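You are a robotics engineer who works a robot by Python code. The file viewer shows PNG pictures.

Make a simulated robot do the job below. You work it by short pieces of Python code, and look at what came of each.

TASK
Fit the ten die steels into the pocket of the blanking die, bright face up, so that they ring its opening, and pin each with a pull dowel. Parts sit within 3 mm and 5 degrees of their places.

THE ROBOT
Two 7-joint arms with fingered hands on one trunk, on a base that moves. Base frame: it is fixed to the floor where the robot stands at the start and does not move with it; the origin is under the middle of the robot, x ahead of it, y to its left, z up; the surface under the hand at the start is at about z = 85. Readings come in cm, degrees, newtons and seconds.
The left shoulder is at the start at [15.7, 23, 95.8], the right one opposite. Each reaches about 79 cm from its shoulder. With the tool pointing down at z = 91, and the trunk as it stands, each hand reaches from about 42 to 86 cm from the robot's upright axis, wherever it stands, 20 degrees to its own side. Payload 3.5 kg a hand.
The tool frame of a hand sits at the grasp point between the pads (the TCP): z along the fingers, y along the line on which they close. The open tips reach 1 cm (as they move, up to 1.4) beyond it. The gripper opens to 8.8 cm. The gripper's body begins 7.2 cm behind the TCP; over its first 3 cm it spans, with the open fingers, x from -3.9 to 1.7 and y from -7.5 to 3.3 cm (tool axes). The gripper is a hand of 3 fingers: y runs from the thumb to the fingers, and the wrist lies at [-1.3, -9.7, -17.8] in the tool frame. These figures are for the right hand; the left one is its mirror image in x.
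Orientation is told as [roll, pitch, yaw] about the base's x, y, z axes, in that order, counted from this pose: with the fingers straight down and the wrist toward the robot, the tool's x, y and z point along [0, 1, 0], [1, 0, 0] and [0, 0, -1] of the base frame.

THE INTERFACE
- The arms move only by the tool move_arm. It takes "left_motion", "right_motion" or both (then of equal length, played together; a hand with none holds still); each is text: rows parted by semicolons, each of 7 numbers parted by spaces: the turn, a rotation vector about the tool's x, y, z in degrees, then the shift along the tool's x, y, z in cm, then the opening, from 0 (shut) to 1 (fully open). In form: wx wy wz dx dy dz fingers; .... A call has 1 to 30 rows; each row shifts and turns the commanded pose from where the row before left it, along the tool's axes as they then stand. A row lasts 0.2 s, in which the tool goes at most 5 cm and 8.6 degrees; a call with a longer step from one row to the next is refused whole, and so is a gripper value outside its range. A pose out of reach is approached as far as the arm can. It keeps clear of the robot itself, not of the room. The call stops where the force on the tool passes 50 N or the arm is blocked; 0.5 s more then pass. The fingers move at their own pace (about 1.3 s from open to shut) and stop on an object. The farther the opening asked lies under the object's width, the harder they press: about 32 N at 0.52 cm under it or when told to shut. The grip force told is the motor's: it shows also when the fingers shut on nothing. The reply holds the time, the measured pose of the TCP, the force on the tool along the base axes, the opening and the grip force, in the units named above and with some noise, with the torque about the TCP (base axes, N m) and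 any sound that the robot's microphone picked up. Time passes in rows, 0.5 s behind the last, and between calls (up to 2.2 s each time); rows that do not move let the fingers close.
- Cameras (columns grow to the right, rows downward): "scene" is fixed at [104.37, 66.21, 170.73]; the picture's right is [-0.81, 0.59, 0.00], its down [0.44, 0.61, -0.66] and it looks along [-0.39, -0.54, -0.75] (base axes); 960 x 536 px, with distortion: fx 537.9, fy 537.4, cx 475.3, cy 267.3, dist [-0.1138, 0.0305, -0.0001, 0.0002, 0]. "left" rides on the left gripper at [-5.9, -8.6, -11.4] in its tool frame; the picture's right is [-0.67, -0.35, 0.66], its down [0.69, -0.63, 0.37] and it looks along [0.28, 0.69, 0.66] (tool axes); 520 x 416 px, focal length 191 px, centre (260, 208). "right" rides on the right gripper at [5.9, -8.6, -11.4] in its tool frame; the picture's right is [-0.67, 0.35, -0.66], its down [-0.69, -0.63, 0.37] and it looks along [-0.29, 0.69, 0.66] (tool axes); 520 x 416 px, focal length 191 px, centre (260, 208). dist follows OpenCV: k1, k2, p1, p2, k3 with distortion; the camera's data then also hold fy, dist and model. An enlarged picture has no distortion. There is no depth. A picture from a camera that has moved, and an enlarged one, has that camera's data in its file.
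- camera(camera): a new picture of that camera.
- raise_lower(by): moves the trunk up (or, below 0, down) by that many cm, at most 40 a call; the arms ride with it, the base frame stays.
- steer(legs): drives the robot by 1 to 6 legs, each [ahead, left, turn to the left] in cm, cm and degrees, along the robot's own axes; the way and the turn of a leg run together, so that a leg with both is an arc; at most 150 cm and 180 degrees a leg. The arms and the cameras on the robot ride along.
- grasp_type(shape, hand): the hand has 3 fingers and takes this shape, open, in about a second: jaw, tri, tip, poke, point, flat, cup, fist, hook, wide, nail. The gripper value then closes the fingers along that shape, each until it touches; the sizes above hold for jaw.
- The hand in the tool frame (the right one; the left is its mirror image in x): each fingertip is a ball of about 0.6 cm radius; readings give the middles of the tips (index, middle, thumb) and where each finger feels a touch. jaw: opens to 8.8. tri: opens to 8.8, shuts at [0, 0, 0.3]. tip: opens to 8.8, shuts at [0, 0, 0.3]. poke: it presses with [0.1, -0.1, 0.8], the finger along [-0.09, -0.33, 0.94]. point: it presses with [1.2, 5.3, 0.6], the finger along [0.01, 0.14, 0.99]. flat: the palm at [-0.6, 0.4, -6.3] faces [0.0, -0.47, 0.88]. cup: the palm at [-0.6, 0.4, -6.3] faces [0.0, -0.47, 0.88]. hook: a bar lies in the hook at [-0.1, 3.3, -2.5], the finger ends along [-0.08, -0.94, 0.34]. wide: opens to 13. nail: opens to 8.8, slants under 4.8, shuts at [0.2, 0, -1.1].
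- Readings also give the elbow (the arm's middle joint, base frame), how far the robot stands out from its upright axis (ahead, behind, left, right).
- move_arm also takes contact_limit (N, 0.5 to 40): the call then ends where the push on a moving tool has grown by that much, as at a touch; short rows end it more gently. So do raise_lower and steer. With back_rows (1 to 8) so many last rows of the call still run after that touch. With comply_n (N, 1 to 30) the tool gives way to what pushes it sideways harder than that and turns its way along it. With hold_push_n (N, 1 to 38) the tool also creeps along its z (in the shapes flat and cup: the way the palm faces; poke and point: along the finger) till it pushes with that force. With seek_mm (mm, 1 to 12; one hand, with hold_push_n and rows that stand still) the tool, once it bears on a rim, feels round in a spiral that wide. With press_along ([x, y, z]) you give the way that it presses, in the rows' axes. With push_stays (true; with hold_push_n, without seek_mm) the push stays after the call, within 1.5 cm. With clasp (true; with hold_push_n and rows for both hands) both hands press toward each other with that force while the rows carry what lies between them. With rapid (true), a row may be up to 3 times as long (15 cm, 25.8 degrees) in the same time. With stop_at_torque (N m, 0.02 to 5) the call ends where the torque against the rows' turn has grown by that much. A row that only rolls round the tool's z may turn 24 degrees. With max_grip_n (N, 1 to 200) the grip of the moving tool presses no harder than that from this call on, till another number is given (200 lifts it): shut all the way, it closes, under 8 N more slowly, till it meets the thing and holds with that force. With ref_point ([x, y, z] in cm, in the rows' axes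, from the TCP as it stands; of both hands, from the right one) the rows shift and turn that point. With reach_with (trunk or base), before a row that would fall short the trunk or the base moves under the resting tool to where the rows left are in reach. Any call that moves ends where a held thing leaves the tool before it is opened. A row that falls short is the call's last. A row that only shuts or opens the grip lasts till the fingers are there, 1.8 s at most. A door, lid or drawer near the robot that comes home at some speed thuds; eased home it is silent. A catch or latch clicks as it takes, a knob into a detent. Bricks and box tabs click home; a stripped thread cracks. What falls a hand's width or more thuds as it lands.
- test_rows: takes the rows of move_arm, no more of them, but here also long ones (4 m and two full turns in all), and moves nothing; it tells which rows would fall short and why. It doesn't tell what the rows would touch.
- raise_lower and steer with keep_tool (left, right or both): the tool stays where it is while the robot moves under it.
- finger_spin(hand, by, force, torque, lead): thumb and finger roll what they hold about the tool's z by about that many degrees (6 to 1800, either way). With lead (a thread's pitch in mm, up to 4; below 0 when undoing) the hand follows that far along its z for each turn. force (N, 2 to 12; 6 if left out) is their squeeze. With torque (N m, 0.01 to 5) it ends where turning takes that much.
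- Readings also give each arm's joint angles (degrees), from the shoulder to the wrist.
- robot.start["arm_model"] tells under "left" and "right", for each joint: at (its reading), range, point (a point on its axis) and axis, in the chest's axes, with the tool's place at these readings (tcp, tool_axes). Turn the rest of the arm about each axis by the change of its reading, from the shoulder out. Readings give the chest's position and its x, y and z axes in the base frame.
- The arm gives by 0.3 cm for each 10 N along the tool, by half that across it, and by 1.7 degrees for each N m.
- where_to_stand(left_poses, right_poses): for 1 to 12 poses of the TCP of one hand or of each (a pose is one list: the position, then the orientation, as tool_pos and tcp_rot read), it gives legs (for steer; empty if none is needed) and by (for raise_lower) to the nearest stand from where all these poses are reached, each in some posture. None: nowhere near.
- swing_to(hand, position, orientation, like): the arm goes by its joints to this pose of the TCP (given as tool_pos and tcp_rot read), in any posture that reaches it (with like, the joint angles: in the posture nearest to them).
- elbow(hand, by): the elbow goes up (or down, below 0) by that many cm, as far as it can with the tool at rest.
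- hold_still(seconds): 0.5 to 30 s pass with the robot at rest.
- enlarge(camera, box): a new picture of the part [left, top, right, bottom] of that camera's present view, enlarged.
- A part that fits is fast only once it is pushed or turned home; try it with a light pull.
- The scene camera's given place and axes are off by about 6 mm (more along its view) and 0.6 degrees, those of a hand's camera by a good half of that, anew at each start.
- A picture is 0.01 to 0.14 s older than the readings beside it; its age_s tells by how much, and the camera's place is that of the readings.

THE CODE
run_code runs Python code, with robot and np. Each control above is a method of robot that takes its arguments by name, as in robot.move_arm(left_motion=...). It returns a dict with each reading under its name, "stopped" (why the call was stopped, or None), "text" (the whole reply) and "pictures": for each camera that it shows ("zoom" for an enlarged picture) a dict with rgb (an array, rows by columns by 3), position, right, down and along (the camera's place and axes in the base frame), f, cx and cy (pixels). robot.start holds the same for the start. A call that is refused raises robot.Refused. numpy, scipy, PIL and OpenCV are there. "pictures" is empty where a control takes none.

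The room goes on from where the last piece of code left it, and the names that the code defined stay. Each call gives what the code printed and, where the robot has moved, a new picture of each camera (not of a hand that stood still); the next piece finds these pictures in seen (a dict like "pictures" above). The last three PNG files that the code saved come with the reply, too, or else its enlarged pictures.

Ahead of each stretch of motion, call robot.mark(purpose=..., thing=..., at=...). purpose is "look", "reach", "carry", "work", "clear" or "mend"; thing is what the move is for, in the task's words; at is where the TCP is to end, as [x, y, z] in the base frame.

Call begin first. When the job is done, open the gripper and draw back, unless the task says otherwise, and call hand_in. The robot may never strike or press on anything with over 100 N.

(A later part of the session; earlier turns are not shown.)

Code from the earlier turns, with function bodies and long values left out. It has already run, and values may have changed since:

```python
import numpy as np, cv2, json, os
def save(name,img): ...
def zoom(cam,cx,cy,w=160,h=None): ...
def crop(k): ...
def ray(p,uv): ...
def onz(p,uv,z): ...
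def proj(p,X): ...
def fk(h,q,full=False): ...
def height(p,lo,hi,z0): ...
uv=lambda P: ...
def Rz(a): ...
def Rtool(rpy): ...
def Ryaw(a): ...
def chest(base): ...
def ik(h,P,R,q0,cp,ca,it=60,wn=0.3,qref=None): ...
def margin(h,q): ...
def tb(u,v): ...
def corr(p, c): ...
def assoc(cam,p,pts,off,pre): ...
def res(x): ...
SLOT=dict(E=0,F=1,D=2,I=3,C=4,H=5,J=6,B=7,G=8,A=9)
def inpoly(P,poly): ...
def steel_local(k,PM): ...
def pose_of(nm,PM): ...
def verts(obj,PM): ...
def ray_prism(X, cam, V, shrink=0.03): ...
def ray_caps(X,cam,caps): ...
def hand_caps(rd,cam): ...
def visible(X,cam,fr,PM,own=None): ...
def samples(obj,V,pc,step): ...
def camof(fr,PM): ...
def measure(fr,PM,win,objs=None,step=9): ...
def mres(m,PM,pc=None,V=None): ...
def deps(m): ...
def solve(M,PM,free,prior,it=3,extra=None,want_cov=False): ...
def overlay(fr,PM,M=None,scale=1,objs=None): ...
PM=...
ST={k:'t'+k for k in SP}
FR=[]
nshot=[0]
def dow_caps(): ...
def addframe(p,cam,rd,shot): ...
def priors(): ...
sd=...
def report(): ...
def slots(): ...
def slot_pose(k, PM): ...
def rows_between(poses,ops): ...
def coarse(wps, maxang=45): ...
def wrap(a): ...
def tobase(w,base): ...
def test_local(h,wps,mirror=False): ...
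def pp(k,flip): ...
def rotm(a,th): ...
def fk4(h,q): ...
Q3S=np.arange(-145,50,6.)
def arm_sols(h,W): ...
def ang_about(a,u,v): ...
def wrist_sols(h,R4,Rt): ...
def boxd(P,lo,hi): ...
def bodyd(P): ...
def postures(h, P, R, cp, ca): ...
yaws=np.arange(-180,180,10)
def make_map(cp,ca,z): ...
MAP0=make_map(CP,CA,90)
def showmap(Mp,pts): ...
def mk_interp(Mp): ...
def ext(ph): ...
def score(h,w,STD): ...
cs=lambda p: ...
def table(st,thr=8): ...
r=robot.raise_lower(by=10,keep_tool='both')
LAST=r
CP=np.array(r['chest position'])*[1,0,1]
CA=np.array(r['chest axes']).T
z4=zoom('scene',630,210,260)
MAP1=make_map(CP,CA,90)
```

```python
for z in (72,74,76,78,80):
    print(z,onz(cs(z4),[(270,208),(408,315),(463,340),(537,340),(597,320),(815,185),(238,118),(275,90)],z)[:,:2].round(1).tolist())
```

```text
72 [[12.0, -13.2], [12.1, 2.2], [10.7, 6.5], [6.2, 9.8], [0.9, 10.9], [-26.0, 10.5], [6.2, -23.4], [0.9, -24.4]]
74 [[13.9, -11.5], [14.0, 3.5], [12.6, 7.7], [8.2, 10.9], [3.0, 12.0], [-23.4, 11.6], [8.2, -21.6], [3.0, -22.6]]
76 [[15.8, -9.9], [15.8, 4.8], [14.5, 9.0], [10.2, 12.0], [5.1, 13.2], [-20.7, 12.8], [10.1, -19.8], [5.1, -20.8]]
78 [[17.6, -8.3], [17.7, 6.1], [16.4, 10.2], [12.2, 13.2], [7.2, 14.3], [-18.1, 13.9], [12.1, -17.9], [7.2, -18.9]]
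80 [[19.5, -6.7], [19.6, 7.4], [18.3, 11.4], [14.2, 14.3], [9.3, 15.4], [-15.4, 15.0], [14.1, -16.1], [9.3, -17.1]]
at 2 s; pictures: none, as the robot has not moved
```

```python
src=r'''
BEL=np.array([(20.7,8.2),(19.4,12.1),(15.4,15),(10.5,16.1),(-15,16.1),(-21,10)])
def support(ph):
    a=np.radians(abs(ph)); return (BEL@[np.cos(a),np.sin(a)]).max()
def stand(st): return (*tb(st[0],st[1]),st[2]-20)
def dp(h,wps,cp,ca,n=18):
    W=np.array(wps,float); d=np.r_[0,np.cumsum(np.linalg.norm(np.diff(W*[1,1,1,0.35],axis=0),axis=1))]
    n=max(6,int(d[-1]/3)); t=np.linspace(0,d[-1],n); Pw=np.stack([np.interp(t,d,W[:,i]) for i in range(4)],1)
    q,mg,cl,E=postures(h,Pw[:,:3],np.array([Ryaw(a) for a in Pw[:,3]]),cp,ca)
    sc=np.minimum(mg,np.minimum(cl*5,(E[...,2]-99)*5)[...,None]); out=[]
    for b in (0,1):
        v=sc[0,:,b].copy(); back=[]
        for i in range(1,n):
            dq=np.abs(q[i,:,None,b]-q[i-1,None,:,b]); ok=(dq.max(-1)<45)&(dq[...,2]<13)
            c=np.where(ok,v[None,:],-99); c=c-0.002*dq.sum(-1); back.append(c.argmax(1)); v=np.minimum(c.max(1),sc[i,:,b])
        j=v.argmax(); best=v[j]; js=[j]
        for bk in back[::-1]: js.append(bk[js[-1]])
        js=js[::-1]; out.append((best,q[0,js[0],b],q[-1,js[-1],b]))
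    return out
'''
open('lib4.py','w').write(src); exec(src)
def evalopt(k,h,f,st,sgn=None,verbose=False):
    cp,ca=chest(stand(st)); a,b=pp(k,f); res=[]
    for turn in ([wrap(b[3]-a[3])] + ([wrap(b[3]-a[3])-360*np.sign(wrap(b[3]-a[3]))] if abs(wrap(b[3]-a[3]))>130 else [])):
        o=dp(h,[a,[a[0],a[1],95,a[3]],[b[0],b[1],95,a[3]+turn],[b[0],b[1],90,a[3]+turn]],cp,ca)
        for br in (0,1): res.append((o[br][0],br,turn,o[br][1],o[br][2]))
    return max(res,key=lambda x:x[0])
for st in [(0,0,20),(4,5,10),(2,15,0),(8,20,0),(12,12,10),(12,15,5),(13,15,0),(12,20,10),(13,28,0)]:
    out=[]
    for k,h,f in [('H','left',0),('H','left',1),('H','right',0),('J','left',0),('J','left',1),('I','left',0),('I','left',1),('G','left',1),('A','right',0),('A','right',1),('B','right',0),('B','right',1),('F','right',1)]:
        e=evalopt(k,h,f,st)
        if e[0]>5: out.append('%s%s%d:%d(b%d,%+d)'%(k,h[0],f,e[0],e[1],e[2]))
    print(st,'gap %.1f'%(35.8-st[0]-support(st[2])),' '.join(out))
```

```text
(0, 0, 20) gap 13.4 Hl0:5(b1,-209) Jl1:17(b0,-222) Ar0:10(b0,-87)
(4, 5, 10) gap 10.0 Hl0:12(b1,-209) Hl1:13(b1,-209) Jl0:25(b1,-222) Jl1:20(b1,+137) Il1:20(b1,-105) Ar0:10(b0,-87) Ar1:10(b1,-87)
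(2, 15, 0) gap 13.1 Hl1:11(b1,-209) Jl0:28(b1,-222) Jl1:20(b1,+137) Il0:26(b1,-105) Il1:17(b1,-105) Ar0:5(b0,-87)
(8, 20, 0) gap 7.1 Hl0:5(b1,+150) Jl0:19(b1,-222) Jl1:15(b1,+137) Il0:21(b1,-105) Il1:7(b1,-105) Gl1:8(b1,-117) Ar1:9(b1,-87)
(12, 12, 10) gap 2.0 Jl0:26(b1,-222) Jl1:19(b1,+137) Il0:24(b1,-105) Br0:15(b1,+180) Br1:15(b1,+180)
(12, 15, 5) gap 2.5 Jl0:22(b1,-222) Jl1:12(b1,+137) Il0:25(b1,-105) Gl1:19(b1,-117) Br1:11(b1,+180)
(13, 15, 0) gap 2.1 Jl0:13(b1,-222) Il0:21(b1,-105) Gl1:36(b1,-117) Br1:7(b1,+180)
(12, 20, 10) gap 2.0 Hl0:5(b1,+150) Hl1:6(b1,-209) Jl0:14(b1,-222) Jl1:21(b1,+137) Il0:9(b1,-105) Gl1:8(b1,-117) Fr1:14(b0,+75)
(13, 28, 0) gap 2.1 Hl1:7(b1,-209) Jl0:9(b1,-222) Jl1:6(b1,+137) Il0:7(b1,-105) Gl1:20(b1,-117) Ar1:7(b1,-87) Fr1:13(b0,+75)
at 2 s; pictures: none, as the robot has not moved
```

```python
us=np.arange(-6,16,1.); vs=np.arange(-20,50,2.); hs=np.arange(-80,61,5.)
STD=np.stack(np.meshgrid(us,vs,hs,indexing='ij'),-1).reshape(-1,3)
gap=35.8-STD[:,0]-np.array([support(a) for a in STD[:,2]]); STD=STD[gap>=1.8]
SC={}
for k in SLOT:
  for h in ('left','right'):
    for f in (0,1):
        a,b=pp(k,f); SC[k,h,f]=(score(h,a,STD)[:,1],score(h,b,STD)[:,1],score(h,a,STD)[:,0],score(h,b,STD)[:,0])
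def both(k,hs_=('left','right'),fs=(0,1)): return np.max([np.minimum(*SC[k,h,f][:2]) for h in hs_ for f in fs],0)
def pick(k,h,f): return SC[k,h,f][0]
def place(k,h,f): return SC[k,h,f][1]
def best(name,*v):
    m=np.min(v,0); i=np.argsort(-m)[:3]; print(name,[(STD[j].astype(int).tolist(),[int(x[j]) for x in v]) for j in i])
best('HJIA',both('H'),both('J'),both('I'),both('A'))
best('HJA',both('H'),both('J'),both('A'))
best('BG+pickC',both('B'),both('G'),pick('C','right',1))
best('BGA+pickC',both('B'),both('G'),both('A'),pick('C','right',1))
best('BGAJ+pickC',both('B'),both('G'),both('A'),both('J'),pick('C','right',1))
best('BGAJHI+pickC',both('B'),both('G'),both('A'),both('J'),both('H'),both('I'),pick('C','right',1))
best('EF+pickD',both('E'),both('F'),pick('D','left',0))
best('EFG+pickD',both('E'),both('F'),both('G'),pick('D','left',0))
best('EFA+pickD',both('E'),both('F'),both('A'),pick('D','left',0))
best('placeCD I',place('C','right',1),place('D','left',0),both('I'))
best('placeCD I A',place('C','right',1),place('D','left',0),both('I'),both('A'))
best('placeCD I H',place('C','right',1),place('D','left',0),both('I'),both('H'))
for st in [(0,0,20),(12,12,5),(12,14,5),(13,10,0),(13,30,-65),(0,8,0),(-2,14,0)]:
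    st=np.array([st],float); print(st[0],' '.join('%s%s%d(%d>%d)'%(k,h[0],f,score(h,pp(k,f)[0],st)[0,1],score(h,pp(k,f)[1],st)[0,1]) for k in SLOT for h in ('left','right') for f in (0,1) if score(h,pp(k,f)[0],st)[0,1]>8 ), 'placeC',score('right',pp('C',1)[1],st)[0],'placeD',score('left',pp('D',0)[1],st)[0])
```

```text
HJIA [([-3, 18, -5], [23, 31, 24, 34]), ([-5, 20, -10], [22, 31, 25, 30]), ([-5, 18, -10], [22, 35, 30, 29])]
HJA [([-1, 0, 10], [31, 31, 30]), ([0, 0, 10], [31, 31, 29]), ([2, 28, 0], [29, 30, 32])]
BG+pickC [([12, 14, 5], [15, 15, 33]), ([12, 14, 50], [18, 10, 22]), ([12, 16, 5], [8, 20, 35])]
BGA+pickC [([12, 14, 5], [15, 15, 14, 33]), ([12, 16, 5], [8, 20, 15, 35]), ([12, 12, 5], [11, 8, 14, 31])]
BGAJ+pickC [([12, 14, 5], [15, 15, 14, 26, 33]), ([12, 16, 5], [8, 20, 15, 24, 35]), ([12, 12, 5], [11, 8, 14, 27, 31])]
BGAJHI+pickC [([12, 14, 5], [15, 15, 14, 26, 11, 28, 33]), ([12, 16, 5], [8, 20, 15, 24, 12, 24, 35]), ([13, 14, 0], [8, 33, 20, 19, 8, 33, 25])]
EF+pickD [([15, 42, -75], [31, 23, 21]), ([14, 36, -70], [32, 22, 20]), ([15, 40, -75], [34, 20, 22])]
EFG+pickD [([15, 48, -80], [21, 25, 13, 14]), ([15, 46, -75], [24, 29, 13, 15]), ([14, 44, -70], [17, 29, 14, 13])]
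EFA+pickD [([13, 38, -70], [22, 26, 15, 15]), ([13, 40, -75], [21, 22, 15, 15]), ([13, 26, -65], [32, 16, 14, 14])]
placeCD I [([-3, 38, -40], [29, 44, 29]), ([-3, 28, -20], [30, 35, 29]), ([-5, 26, -20], [29, 37, 30])]
placeCD I A [([-3, 20, -10], [27, 34, 29, 32]), ([-3, 16, -5], [27, 32, 28, 32]), ([-4, 20, -10], [28, 32, 27, 32])]
placeCD I H [([-6, 30, -25], [30, 35, 25, 23]), ([-6, 36, -30], [33, 23, 23, 24]), ([-6, 32, -25], [32, 26, 23, 24])]
[ 0.  0. 20.] Hl0(33>20) Jl1(17>40) Ar0(15>33) Ar1(12>-7) placeC [16.46 26.77] placeD [21.14 21.31]
[12. 12.  5.] Il0(50>31) Il1(29>0) Cr1(31>-1) Hl1(32>-6) Jl0(27>28) Jl1(19>26) Br1(25>11) Gl1(8>40) Ar0(14>22) placeC [-2.29 -1.98] placeD [33.68 32.59]
[12. 14.  5.] Il0(50>28) Il1(30>-1) Cr1(33>-3) Hl0(11>31) Hl1(32>-3) Jl0(26>27) Jl1(18>26) Br1(17>15) Gl1(15>37) Ar0(14>19) placeC [-3.99 -3.96] placeD [30.72 29.83]
[13. 10.  0.] Fl1(31>6) Il0(43>37) Il1(25>-2) Cr1(18>-5) Hl0(12>27) Hl1(31>-10) Jl0(20>19) Jl1(26>18) Br1(27>-2) Gl1(27>49) Ar0(20>27) placeC [-5.4 -5.4] placeD [33.46 33.3 ]
[ 13.  30. -65.] El1(30>44) Fl1(22>38) Dl0(15>3) Cl1(12>-10) Gl0(26>-9) Gl1(8>18) Al1(11>36) placeC [2.7  2.69] placeD [6.59 3.54]
[0. 8. 0.] Il1(28>25) Hl0(10>35) Hl1(21>15) Jl0(40>37) Jl1(27>51) Ar0(45>29) Ar1(27>-9) placeC [24.65 22.55] placeD [27.88 40.5 ]
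[-2. 14.  0.] Il0(25>24) Il1(29>20) Hl0(9>27) Hl1(20>23) Jl0(49>30) Jl1(28>54) Ar0(52>34) Ar1(26>-10) placeC [25.03 25.63] placeD [28.2  29.27]
at 2 s; pictures: none, as the robot has not moved
```

```python
def cur_chest(rd): return np.array(rd['chest position']),np.array(rd['chest axes']).T
def show_post(h,w,rd,b=1):
    cp,ca=cur_chest(rd); q,mg,cl,E=postures(h,np.array([w[:3]],float),Ryaw(w[3])[None],cp,ca)
    for i in range(len(Q3S)):
        for bb in (0,1):
            if mg[0,i,bb]>5 and i%2==0: print(bb,q[0,i,bb].round(0),'mg %.0f cl %.1f elbow'%(mg[0,i,bb],cl[0,i]),E[0,i].round(0))
a,b=pp('H',0); print(a,b)
show_post('left',[a[0],a[1],100,a[3]],LAST); print(); show_post('left',b,LAST)
```

```text
[np.float64(69.40436697988757), np.float64(28.529378394139354), 87.8, np.float64(-35.87366628225226)] [np.float64(51.86227888545993), np.float64(3.7561826605441166), 90, np.float64(115.03623739209024)]
1 [ 130.   59. -133.   58.  -35.   55.  125.] mg 14 cl 9.9 elbow [ 34.  37. 122.]
1 [ 125.   62. -121.   58.  -48.   57.  131.] mg 26 cl 10.6 elbow [ 34.  38. 120.]
0 [ 119.   64. -109.   59.  153.  -61.  -13.] mg 11 cl 11.1 elbow [ 34.  39. 119.]
1 [ 119.   64. -109.   59.  -60.   61.  134.] mg 38 cl 11.1 elbow [ 34.  39. 119.]
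0 [114.  65. -97.  59. 144. -65.  -8.] mg 20 cl 11.5 elbow [ 34.  40. 117.]
1 [114.  65. -97.  59. -71.  65. 137.] mg 35 cl 11.5 elbow [ 34.  40. 117.]
0 [108.  65. -85.  59. 137. -70.  -3.] mg 27 cl 11.8 elbow [ 34.  41. 115.]
1 [108.  65. -85.  59. -81.  70. 138.] mg 34 cl 11.8 elbow [ 34.  41. 115.]
0 [102.  64. -73.  59. 130. -75.   0.] mg 34 cl 12.0 elbow [ 35.  41. 113.]
1 [102.  64. -73.  59. -92.  75. 139.] mg 33 cl 12.0 elbow [ 35.  41. 113.]
0 [ 97.  63. -61.  59. 124. -81.   4.] mg 40 cl 12.1 elbow [ 35.  41. 111.]
1 [  97.   63.  -61.   59. -102.   81.  138.] mg 34 cl 12.1 elbow [ 35.  41. 111.]
0 [ 92.  60. -49.  58. 118. -87.   7.] mg 40 cl 12.1 elbow [ 35.  41. 109.]
1 [  92.   60.  -49.   58. -113.   87.  136.] mg 36 cl 12.1 elbow [ 35.  41. 109.]
0 [ 87.  56. -37.  58. 112. -94.   9.] mg 40 cl 12.0 elbow [ 36.  40. 107.]
1 [  87.   56.  -37.   58. -124.   94.  133.] mg 39 cl 12.0 elbow [ 36.  40. 107.]
0 [  84.   52.  -25.   58.  105. -101.   11.] mg 40 cl 11.7 elbow [ 37.  39. 105.]
1 [  84.   52.  -25.   58. -137.  101.  129.] mg 27 cl 11.7 elbow [ 37.  39. 105.]
0 [  82.   46.  -13.   58.   98. -109.   13.] mg 40 cl 11.3 elbow [ 37.  37. 104.]
1 [  82.   46.  -13.   58. -152.  109.  123.] mg 12 cl 11.3 elbow [ 37.  37. 104.]
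0 [  81.   40.   -1.   58.   91. -117.   13.] mg 40 cl 10.7 elbow [ 38.  35. 102.]
0 [  82.   33.   11.   58.   82. -124.   13.] mg 40 cl 10.0 elbow [ 39.  32. 101.]
0 [  84.   27.   23.   58.   73. -130.   11.] mg 34 cl 9.1 elbow [ 40.  30. 101.]
1 [ 84.  27.  23.  58. 158. 130.  96.] mg 6 cl 9.1 elbow [ 40.  30. 101.]
0 [  87.   21.   35.   58.   62. -134.    7.] mg 30 cl 8.3 elbow [ 40.  27. 102.]
1 [ 87.  21.  35.  58. 142. 134.  87.] mg 22 cl 8.3 elbow [ 40.  27. 102.]
0 [  91.   16.   47.   58.   49. -135.    0.] mg 29 cl 7.4 elbow [ 40.  24. 103.]
1 [ 91.  16.  47.  58. 127. 135.  79.] mg 29 cl 7.4 elbow [ 40.  24. 103.]

1 [ 136.   12. -133.   64.  -75.  116.  -54.] mg 14 cl 1.1 elbow [ 36.  12. 120.]
1 [ 130.   16. -121.   64.  -91.  124.  -53.] mg 26 cl 2.4 elbow [ 38.  15. 119.]
1 [ 124.   19. -109.   65. -108.  134.  -55.] mg 30 cl 3.6 elbow [ 39.  17. 117.]
1 [ 117.   21.  -97.   65. -128.  148.  -62.] mg 16 cl 4.5 elbow [ 40.  18. 114.]
at 2 s; pictures: none, as the robot has not moved
```

```python
src=r'''
def sim_swing(h,q1,rd):
    cp,ca=cur_chest(rd); q0=np.array(rd[h+'_joint angles'])
    for t in np.linspace(0,1,9):
        P,R,pts,_=fk(h,q0+(np.array(q1)-q0)*t,True); print((ca@P+cp).round(0),'wrist',(ca@pts[5]+cp).round(0),'z',(ca@R)[:,2].round(1))
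def brief(r,hs=('left','right')):
    print('t',r['time'],'stopped',r['stopped'],{k:r[k] for k in r if 'sound' in k or 'short' in k})
    for h in hs:
        print(h,r[h+'_tool_pos'],r[h+'_tcp_rot'],'F',r[h+'_ft_force'],'T',r[h+'_wrist_torque'],'open',r[h+'_opening'],'grip',r[h+'_grip_force'],'\n   q',r[h+'_joint angles'],'tips',r[h+'_fingertips'])
    known=('tool_pos','tcp_rot','ft_force','wrist_torque','opening','grip_force','shape','fingertips','joint angles','elbow')
    for k in r:
        if k not in ('stopped','text','time','pictures','stands out','chest axes','chest position','robot x, y, heading','trunk travel left (down, up)') and not any(k in ('left_'+x,'right_'+x) for x in known): print('  ',k,r[k])
'''
open('lib5.py','w').write(src); exec(src)
like=[108,65,-85,59,-81,70,138]
sim_swing('left',like,LAST)
robot.mark(purpose='reach',thing='die steel',at=[float(a[0]),float(a[1]),87.6])
r=robot.swing_to(hand='left',position=[float(a[0]),float(a[1]),99.0],orientation=[0,0,float(a[3])],like=like); LAST=r; brief(r)
```

```text
[ 52.  21. 111.] wrist [ 42.  22. 129.] z [ 0.  0. -1.]
[ 60.  20. 114.] wrist [ 45.  23. 128.] z [ 0.3 -0.2 -0.9]
[ 67.  20. 120.] wrist [ 49.  25. 127.] z [ 0.6 -0.4 -0.7]
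[ 71.  20. 125.] wrist [ 52.  26. 125.] z [ 0.7 -0.5 -0.5]
[ 72.  18. 126.] wrist [ 55.  27. 124.] z [ 0.7 -0.6 -0.4]
[ 72.  16. 123.] wrist [ 57.  29. 122.] z [ 0.6 -0.6 -0.4]
[ 72.  16. 116.] wrist [ 59.  31. 121.] z [ 0.5 -0.6 -0.7]
[ 71.  20. 108.] wrist [ 61.  33. 119.] z [ 0.3 -0.3 -0.9]
[ 69.  28. 100.] wrist [ 62.  35. 118.] z [-0. -0. -1.]
t 6.5 stopped None {}
left [69.54, 28.56, 99.02] [0.1, 0.0, -36.0] F [-1.4, 0.5, 0.0] T [-0.01, 0.02, -0.02] open 8.79 grip 0.0 
   q [106.1, 66.3, -83.5, 61.3, -82.6, 68.4, 139.7] tips [[-0.52, 4.92, 0.2], [0.95, 4.98, 0.29], [0.0, -5.02, 0.15]]
right [54.16, -19.07, 110.78] [0.0, 0.2, -0.1] F [-0.3, 0.6, -0.7] T [-0.03, 0.0, 0.01] open 8.77 grip 0.0 
   q [122.9, 76.6, -74.9, 107.6, -123.5, 100.5, -151.0] tips [[0.52, 4.88, 0.2], [-0.92, 4.94, 0.34], [0.02, -4.96, 0.06]]
at 7 s; pictures: scene, left
```

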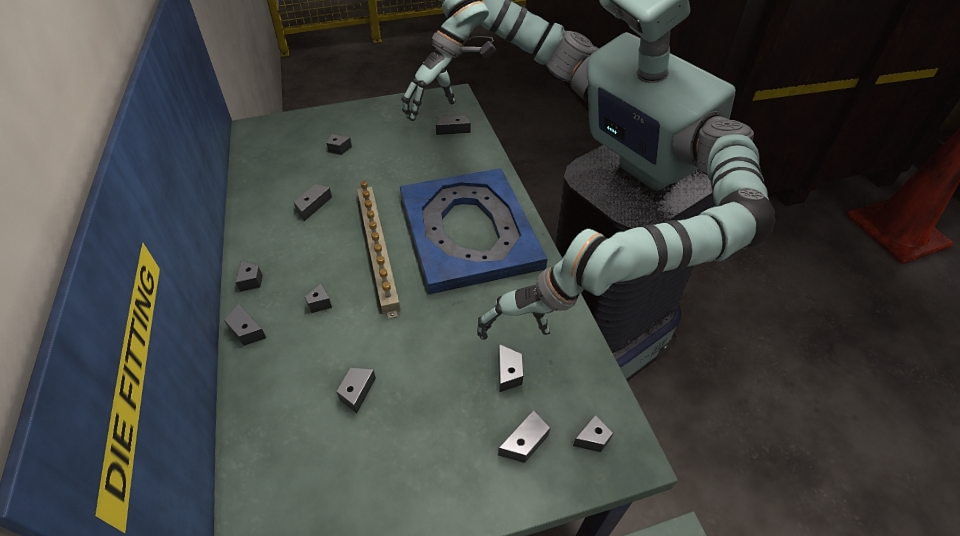

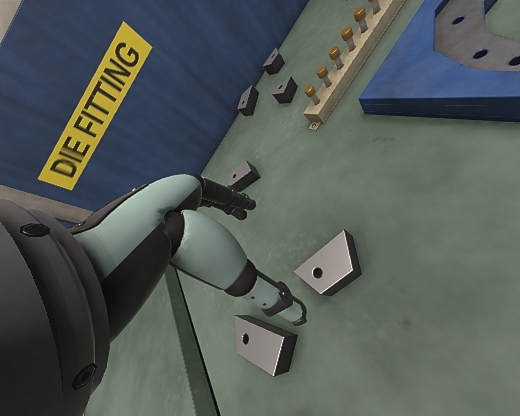

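```python
src=r'''
MASKS={8.8:np.array([(0,192),(70,225),(108,192),(165,170),(202,170),(237,183),(261,199),(257,221),(236,224),(208,213),(248,249),(292,280),(313,320),(299,331),(260,318),(228,300),(173,268),(118,337),(111,416),(0,416)],np.int32)}
def own_mask(fr):
    op=fr['rd'][fr['cam']+'_opening']; k=min(MASKS,key=lambda o:abs(o-op)); m=np.zeros((416,520),np.uint8); cv2.fillPoly(m,[MASKS[k]],1)
    if abs(k-op)>0.5: m=cv2.dilate(m,np.ones((int(abs(k-op)*16)|1,)*2,np.uint8))
    return m if fr['cam']=='left' else m[:,::-1]
_vis0=globals().get('_vis0',visible)
def visible(X,cam,fr,PM,own=None):
    ok=_vis0(X,cam,fr,PM,own)
    if fr['cam']!='scene':
        if 'mask' not in fr: fr['mask']=own_mask(fr)
        pc=dict(camof(fr,PM)); pc.update(f=191.3,cx=260,cy=208); u=proj(pc,X)
        ok&=fr['mask'][np.clip(u[:,1],0,415).astype(int),np.clip(u[:,0],0,519).astype(int)]==0
    return ok
_hc0=globals().get('_hc0',hand_caps)
def hand_caps(rd,cam):
    c=_hc0(rd,'scene'); n=len(c)//2
    return c if cam=='scene' else (c[n:] if cam=='left' else c[:n])
def view(cam):
    return robot.camera(camera=cam)['pictures'][cam]
def zoom_at(cam,p0,X,size,minw=None):
    pc=corr(p0,PM['c_'+cam]); X=np.array(X,float); z=(X-pc['position'])@pc['along']
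    if z<3: return None
    u=proj(pc,X)[0]; W,H=(960,536) if cam=='scene' else (520,416)
    if not(0<u[0]<W and 0<u[1]<H): return None
    h=np.clip(size*pc['f']/z,H/6.,H); w=h*W/H
    x0=np.clip(u[0]-w/2,0,W-w); y0=np.clip(u[1]-h/2,0,H-h)
    return robot.enlarge(camera=cam,box=[float(x0),float(y0),float(min(W,x0+w)),float(min(H,y0+h))])['pictures']['zoom']
def snap(cam,targets,rd=None,whole=False):
    rd=rd or LAST; p0=view(cam); shot=nshot[0]; nshot[0]+=1; out=[]
    if whole: out.append(addframe(p0,cam,rd,shot))
    for X,size in targets:
        p=zoom_at(cam,p0,X,size)
        if p is not None: out.append(addframe(p,cam,rd,shot))
    return out
def cen(k): return pose_of(ST[k],PM)[0]-[0,0,1.5]
def diepts():
    H=PM['H'].reshape(-1,2); return [np.r_[H[list(i)].mean(0),PM['zd'][0]] for i in ((0,1,2,3),(4,5),(6,7,8),(9,0))]
def refit(new,free=None,wins=(0.3,0.15,0.08),pr=None,extra=None):
    global sd
    for win in wins:
        for fr in new: fr['M']=measure(fr,PM,win)
        for fr in FR:
            if 'M' not in fr: fr['M']=measure(fr,PM,0.08)
        P_=priors(); P_.update(pr or {})
        M=sum([fr['M'] for fr in (FR if free is None else new)],[])
        s_=solve(M,PM,free or list(PM),P_,it=2,extra=extra)
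    if free is None: sd=s_
    for fr in new:
        if fr['M']: r=np.concatenate([mres(m,PM)/m['sc'] for m in fr['M']]); print(fr['cam'],len(r),'%.3f'%np.median(np.abs(r)),end='; ')
    print(); return s_
def sheet(frs,name,w=3,objs=None,raw=False):
    ims=[(fr['p']['rgb'] if raw else overlay(fr,PM,objs=objs)) for fr in frs]; ims=[cv2.resize(i,(int(i.shape[1]*480/i.shape[0]),480),interpolation=cv2.INTER_CUBIC) for i in ims]
    rows=[np.hstack(ims[i:i+w]) for i in range(0,len(ims),w)]; W=max(r.shape[1] for r in rows)
    save(name,np.vstack([np.pad(r,((0,0),(0,W-r.shape[1]),(0,0))) for r in rows]))
'''
open('lib6.py','w').write(src); exec(src)
for fr in FR: fr['caps']=hand_caps(fr['rd'],fr['cam'])+dow_caps(); fr.pop('M',None)
new=snap('left',[(cen('H'),12),(cen('I'),12),(cen('F'),22),(np.r_[PM['H'][12:14],87],18),(cen('G'),14)],whole=True)
for fr in new: print(fr['p']['position'],fr['p']['along'])
refit(new); report(); print(PM['tH'],PM['n3']); sheet(new,'a.png')
a,b=pp('H',0)
wp=[[*LAST['left_tool_pos'],-36],[a[0],a[1],87.6,-36],[a[0],a[1],94,-40],[60,22,96,-100],[53,12,96,-180],[b[0],b[1],95,b[3]-360],[b[0],b[1],89.7,b[3]-360]]
ps=coarse(wp,30); print(robot.test_rows(left_motion=rows_between(ps,[1]*(len(ps)-1)))['text'])
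```

```text
[ 59.03  28.73 110.49] [ 0.73 -0.18 -0.66]
[ 59.03  28.73 110.49] [ 0.73 -0.18 -0.66]
[ 59.03  28.73 110.49] [ 0.73 -0.18 -0.66]
[ 59.03  28.73 110.49] [ 0.73 -0.18 -0.66]
[ 59.03  28.73 110.49] [ 0.73 -0.18 -0.66]
[ 59.03  28.73 110.49] [ 0.73 -0.18 -0.66]
left 149 0.024; left 109 0.013; left 120 0.016; left 208 0.010; left 112 0.015; left 78 0.017; 
c_scene [ 0.58 -0.04 -0.18] [-0.13 -0.26  0.44] sd [0.02 0.08 0.09] [0.18 0.13 0.26]
c_left [ 0.13  0.32 -0.23] [ 0.34 -0.21  0.03] sd [0.09 0.07 0.09] [0.13 0.1  0.13]
c_right [ 0.05 -0.1   0.09] [-0.15  0.19 -0.46] sd [0.1  0.08 0.1 ] [0.13 0.1  0.13]
zt [85.03] [0.17] zd [87.18 88.32  0.53] st [4.07 3.13 0.59] blk [53.6  -6.81 -0.35 25.58 31.91] [0.06 0.06 0.   0.06 0.08]
[69.11 28.22 -2.2 ] [ 0.   -0.    0.   -0.    0.02 -0.01]
every row is in reach
left fingertips at the last pose, as now bent (base frame): [[49.9, 8.1, 89.5], [48.6, 7.6, 89.4], [53.6, -1.0, 89.6]]
at 7 s; pictures: scene, a.png
```

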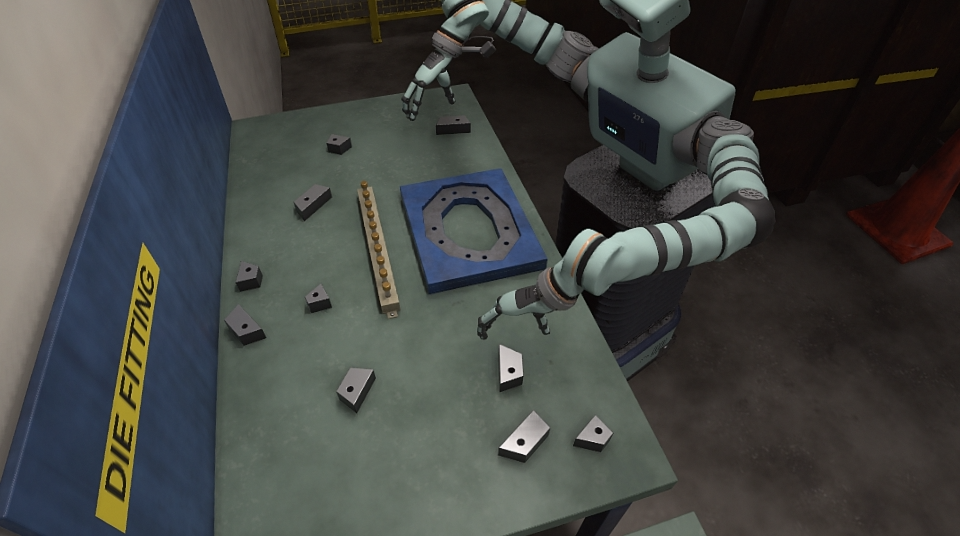

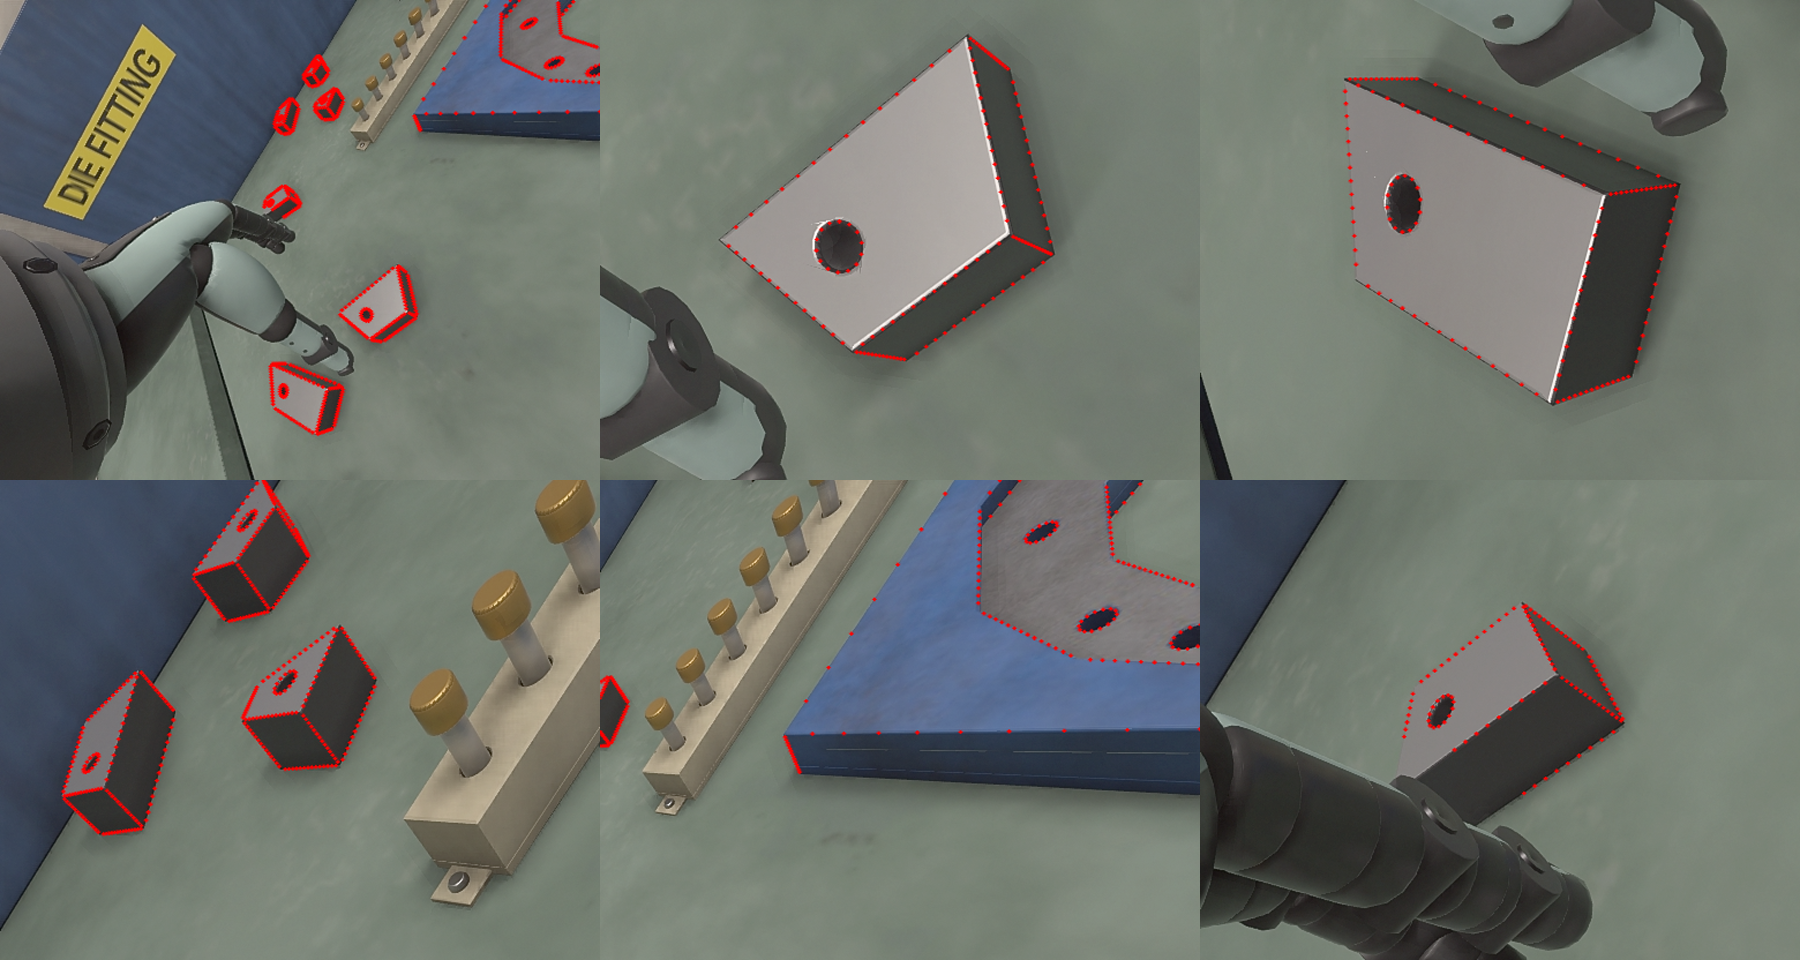

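```python
src=r'''
from scipy.interpolate import PchipInterpolator
def W6(w): w=list(map(float,w)); return np.array(w if len(w)==6 else [w[0],w[1],w[2],0,0,w[3]])
def PR(w): return np.array(w[:3],float),Rtool(w[3:6])
def plan(w0,wps,v=3.5,wmax=8.3,acc=0.3,end=0.25,n=None,vend=None):
    W=np.array([w0]+[W6(w) for w in wps]); sc=np.array([1/v]*3+[1/wmax]*3)
    cost=lambda D:np.maximum(np.linalg.norm(D[:,:3],axis=1)/v,np.linalg.norm(D[:,3:],axis=1)/wmax)
    d=np.r_[0,np.cumsum(np.sqrt(cost(np.diff(W,axis=0)))+1e-6)]
    F=PchipInterpolator(d,W)(np.linspace(0,d[-1],600)); c=np.r_[0,np.cumsum(cost(np.diff(F,axis=0))+1e-9)]; T=c[-1]
    def prof(n,top): 
        i=np.arange(n); return np.minimum(np.minimum(acc*(i+1),end*(n-i)),top)
    if n is None:
        n=1
        while prof(n,1).sum()<T: n+=1
    st=prof(n,1); st=st*T/st.sum(); t=np.r_[0,np.cumsum(st)]
    return np.stack([np.interp(t,c,F[:,j]) for j in range(6)],1)
def rows_of(path,ops): return rows_between([PR(w) for w in path],ops)
def meas(h,rd=None):
    rd=rd or LAST; w=np.r_[rd[h+'_tool_pos'],rd[h+'_tcp_rot']]; w[5]=CMD[h][5]+wrap(w[5]-CMD[h][5]); return w
def run(paths,ops=None,test=True,**kw):
    # paths: {hand: array of poses}; ops: {hand: opening or list}
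    global LAST
    ops=ops or {}; n=max(len(p) for p in paths.values())-1; P={};O={}
    for h,p in paths.items():
        P[h]=np.vstack([p]+[p[-1:]]*(n+1-len(p))); o=ops.get(h,OP[h]); o=[o]*n if np.isscalar(o) else list(o)+[o[-1]]*(n-len(o)); O[h]=o
    nc=int(np.ceil(n/30)); cuts=np.round(np.linspace(0,n,nc+1)).astype(int)
    if test:
        k=max(1,int(np.ceil(n/30))); idx=sorted(set(list(range(0,n,k))+[n]))
        t=robot.test_rows(**{h+'_motion':rows_of(P[h][idx],[O[h][i-1] for i in idx[1:]]) for h in P})
        if 'fall short' in t['text']: print(t['text']); raise RuntimeError('not in reach')
    for a,b in zip(cuts[:-1],cuts[1:]):
        r=robot.move_arm(**{h+'_motion':rows_of(P[h][a:b+1],O[h][a:b]) for h in P},**kw); LAST=r; LOG.append(r['text'])
        for h in P:
            CMD[h]=P[h][b].copy(); OP[h]=O[h][b-1]
            if r['stopped'] or 'hold_push_n' in kw or 'comply_n' in kw: CMD[h]=meas(h)
        if r['stopped']: break
    return r
def go(h,wps,op=None,kw={},**pk):
    p=plan(CMD[h],wps,**pk); return run({h:p},{h:OP[h] if op is None else op},**kw)
def err(h): e=meas(h)-CMD[h]; print(h,'meas-cmd',e); return e
def com_local(k):
    V=steel_local(k,PM)[:4,:2]; x,y=V.T; x1,y1=np.roll(x,-1),np.roll(y,-1); c=x*y1-x1*y
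    return np.array([((x+x1)*c).sum(),((y+y1)*c).sum()])/(3*c.sum())
def grasp_pose(k,h,f,zt=0.15,near=None):
    p,R=pose_of(ST[k],PM); yaw=np.degrees(PM[ST[k]][2])+90+180*f
    if near is not None: yaw=near+wrap(yaw-near)
    m=1 if h=='left' else -1; Rt=Ryaw(yaw); half=(PM['sh'+k][2]-PM['sh'+k][1])/2
    if f==0: lim=max(0,half-0.8); x=np.clip(com_local(k)[0],-lim,lim); xt=0.1*m
    else: lim=max(0,half-1.6); x=np.clip(com_local(k)[0],-lim,lim); xt=0.21*m
    P=p+R@[x,0,0]-Rt@[xt,0,0]-[0,0,zt]
    return np.r_[P,0,0,yaw]
'''
open('lib7.py','w').write(src); exec(src)
LOG=[]
CMD={'left':np.array([69.40,28.53,99.0,0,0,-35.87]),'right':np.array([54.18,-19.15,110.72,0,0.2,-0.1])}; OP={'left':1.0,'right':1.0}
g=grasp_pose('H','left',0); print(g,com_local('H'))
r=go('left',[g+[0,0,4,0,0,0],g],op=0.66,v=2.0); brief(r,['left']); err('left')
```

```text
[ 68.95  27.99  88.01   0.     0.   -35.88] [0.18 0.2 ]
t 8.6 stopped None {}
left [69.07, 27.97, 88.08] [0.1, 0.0, -36.0] F [-0.5, 0.3, 0.3] T [-0.03, -0.01, -0.02] open 5.53 grip 0.0 
   q [94.1, 65.0, -82.5, 66.7, -82.4, 53.9, 145.2] tips [[-0.52, 3.46, 0.31], [0.9, 3.5, 0.3], [-0.02, -3.51, 0.19]]
   left joints allow a turn about the tool's z of [30.0, -10.0]
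left meas-cmd [ 0.12 -0.02  0.07  0.1   0.   -0.12]
at 9 s; pictures: scene, left
```

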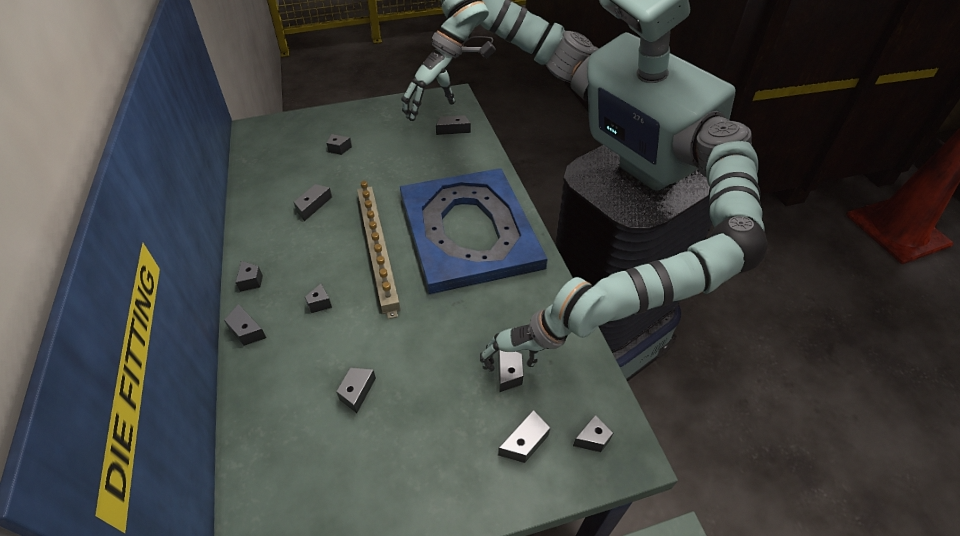

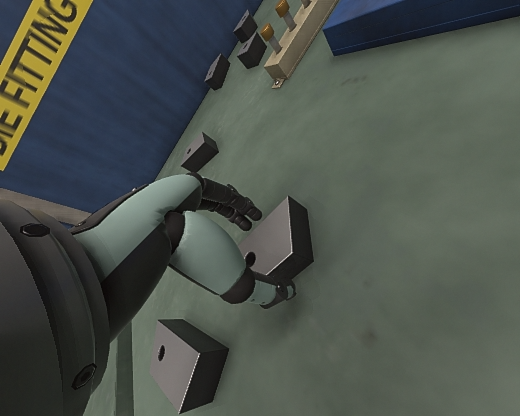

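```python
MASKS[5.6]=np.array([(0,192),(70,225),(108,192),(165,170),(202,170),(237,183),(265,210),(258,226),(246,235),(226,228),(243,250),(252,268),(296,278),(299,297),(270,311),(250,305),(228,305),(173,268),(118,337),(111,416),(0,416)],np.int32)
new=snap('left',[(cen('H'),12),(cen('I'),12),(cen('F'),25),(np.r_[66,6,87],18),(cen('G'),14)])
refit(new); report(); print(PM['tH'])
zs=zoom_at('scene',view('scene'),cen('H')+[0,0,3],16)
save('a.png',np.hstack([cv2.resize(new[0]['p']['rgb'],(672,538)),zs['rgb']]))
print(grasp_pose('H','left',0,0.7))
```

```text
left 73 0.008; left 130 0.013; left 184 0.016; left 20 0.023; left 103 0.010; 
c_scene [ 0.58 -0.03 -0.18] [-0.15 -0.2   0.2 ] sd [0.02 0.08 0.09] [0.18 0.13 0.23]
c_left [ 0.13  0.29 -0.21] [ 0.34 -0.18  0.02] sd [0.09 0.06 0.09] [0.13 0.1  0.13]
c_right [ 0.05 -0.1   0.1 ] [-0.12  0.23 -0.47] sd [0.1  0.08 0.1 ] [0.13 0.09 0.13]
zt [84.95] [0.17] zd [87.1  88.25  0.53] st [4.08 3.14 0.6 ] blk [53.6  -6.84 -0.35 25.65 31.99] [0.06 0.06 0.   0.05 0.06]
[69.15 28.28 -2.2 ]
[ 68.99  28.05  87.39   0.     0.   -35.84]
at 9 s; pictures: a.png
```

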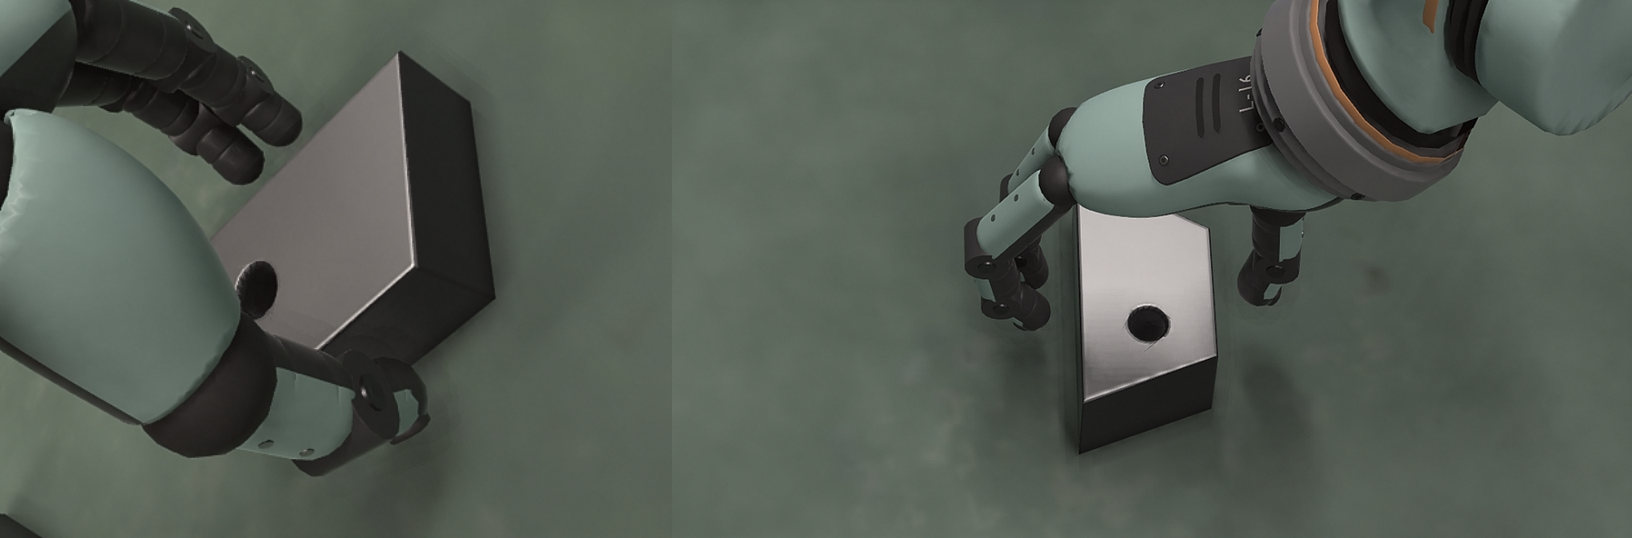

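```python
def tips_world(h,rd): return np.array(rd[h+'_fingertips'])@Rtool(rd[h+'_tcp_rot']).T+rd[h+'_tool_pos']
def draw_tips(p,pc,h,rd,scale=1):
    im=cv2.resize((255*(p['rgb']/255.)**0.55).astype(np.uint8),None,fx=scale,fy=scale,interpolation=cv2.INTER_CUBIC)
    for X in tips_world(h,rd):
        d=X-pc['position']; d/=np.linalg.norm(d); e1=np.cross(d,[0,0,1]); e1/=np.linalg.norm(e1); e2=np.cross(d,e1)
        for a in np.arange(0,6.28,0.3):
            u=proj(pc,X+0.6*(np.cos(a)*e1+np.sin(a)*e2))[0]; cv2.circle(im,tuple(((u*scale-0.5)*16).astype(int).tolist()),20,(255,0,0),-1,cv2.LINE_AA,4)
    return im
TW=tips_world('left',LAST)
pt=zoom_at('left',view('left'),TW[:2].mean(0),5); ps_=zoom_at('scene',view('scene'),TW.mean(0),8)
save('a.png',draw_tips(pt,corr(pt,PM['c_left']),'left',LAST,2)); save('b.png',draw_tips(ps_,corr(ps_,PM['c_scene']),'left',LAST,2)[250:850,400:1500])
print(proj(corr(pt,PM['c_left']),TW)*2,proj(corr(ps_,PM['c_scene']),TW)*2-[400,250])
```

```text
[[ 582.29  356.19]
 [ 458.79  474.89]
 [ 922.68 1228.15]] [[402.98 245.66]
 [401.83 326.46]
 [864.51 271.76]]
at 9 s; pictures: a.png, b.png
```

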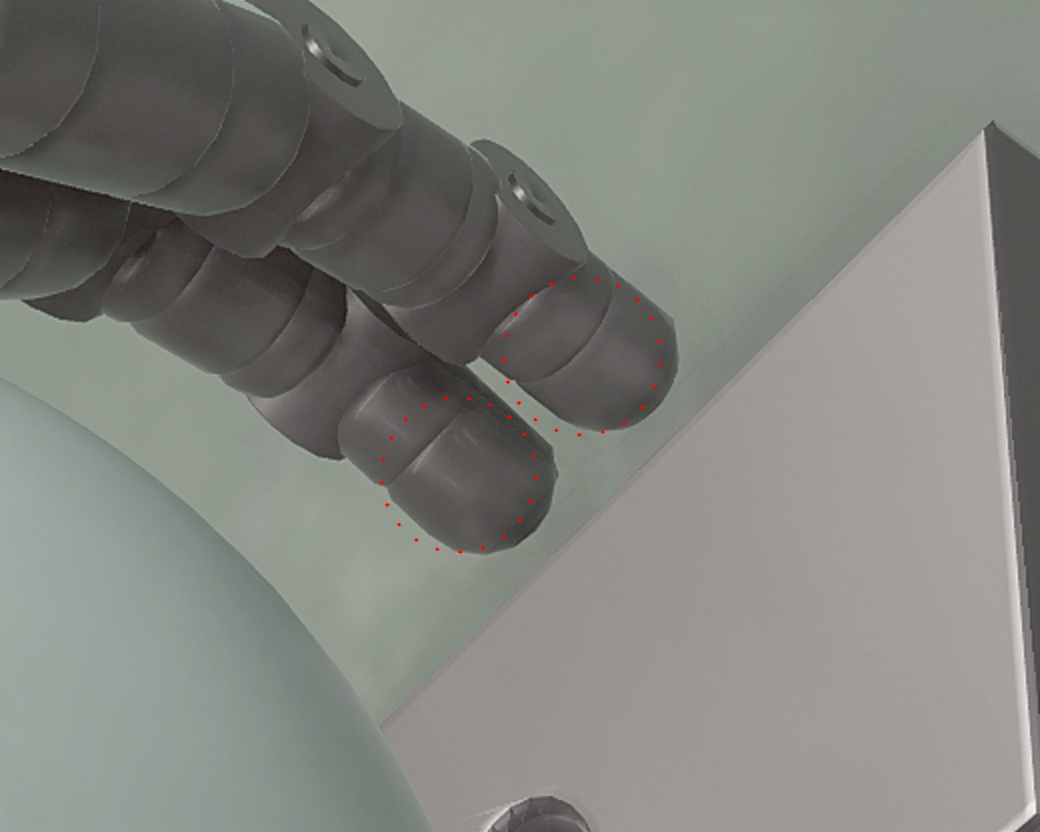

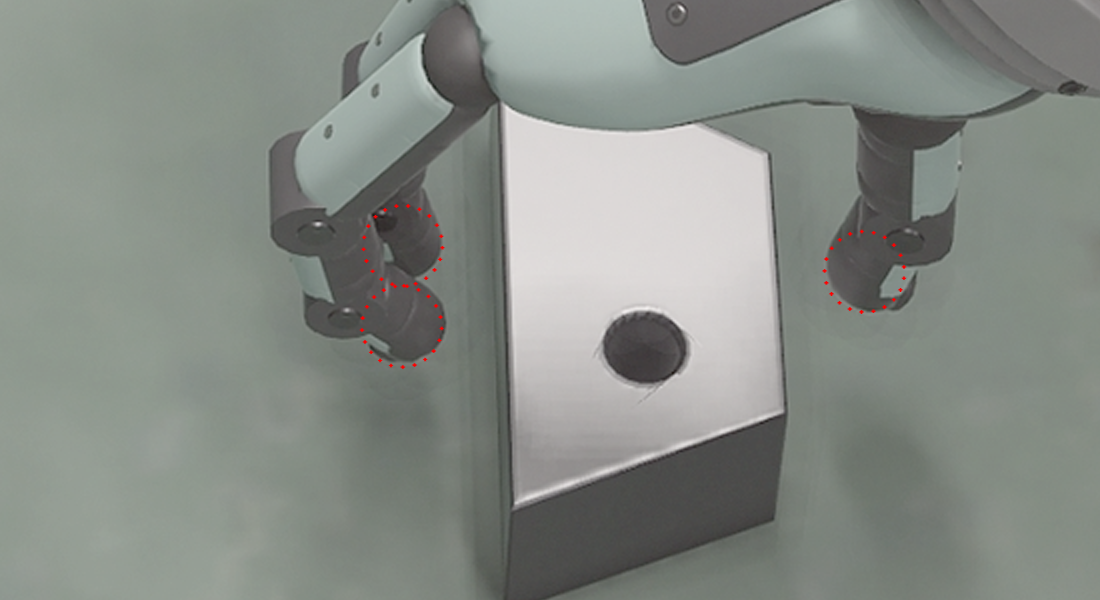

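```python
EXTRA=[]
def add_point(p,cam,X,uv_,sig):
    def fn(PM):
        pc=corr(p,PM['c_'+cam]); sc=pc['f']/((X-pc['position'])@pc['along'])
        return (proj(pc,X)[0]-uv_)/sc/sig
    EXTRA.append((fn,['c_'+cam]))
add_point(pt,'left',TW[0],np.array([600,352])/2,0.06); add_point(pt,'left',TW[1],np.array([477,474])/2,0.06)
add_point(ps_,'scene',TW[1],(np.array([404,321])+[400,250])/2,0.08); add_point(ps_,'scene',TW[2],(np.array([866,269])+[400,250])/2,0.08)
refit([],wins=(0.1,),extra=EXTRA); report()
g=grasp_pose('H','left',0,0.68); print(g)
g[:3]-=[0.12,0,0.04]
p=plan(CMD['left'],[g],n=2); p=np.vstack([p,p[-1:],p[-1:]])
r=run({'left':p},{'left':[0.62,0.58,0,0]}); brief(r,['left']); err('left')
```

```text
c_scene [ 0.58  0.02 -0.12] [-0.24 -0.2  -0.01] sd [0.02 0.06 0.07] [0.11 0.06 0.15]
c_left [ 0.18  0.32 -0.16] [ 0.21 -0.15 -0.  ] sd [0.07 0.05 0.07] [0.04 0.04 0.06]
c_right [ 0.   -0.07  0.14] [-0.09  0.16 -0.55] sd [0.09 0.08 0.09] [0.08 0.07 0.08]
zt [85.] [0.06] zd [87.16 88.31  0.53] st [4.09 3.14 0.6 ] blk [53.61 -6.8  -0.35 25.68 32.03] [0.05 0.05 0.   0.04 0.05]
[ 69.06  28.11  87.47   0.     0.   -35.91]
t 10.7 stopped None {}
left [68.95, 27.99, 87.36] [0.0, 0.1, -36.2] F [0.6, -1.6, 0.1] T [0.03, 0.06, -0.06] open 3.08 grip 31.8 
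   q [93.4, 65.0, -82.5, 67.0, -82.4, 53.2, 145.3] tips [[-0.22, 2.35, 0.29], [1.1, 2.32, 0.3], [0.02, -2.4, 0.13]]
   left_mean force [0.08, -1.13, 0.02]
   left_touch [[-0.24, 2.09, 0.22], [0.99, 1.99, 0.39], [-0.04, -2.14, 0.21]]
   right_mean force [0.02, -0.11, -0.61]
   left joints allow a turn about the tool's z of [30.0, -10.0]
left meas-cmd [ 0.01 -0.12 -0.07  0.    0.1  -0.29]
at 11 s; pictures: scene, left
```

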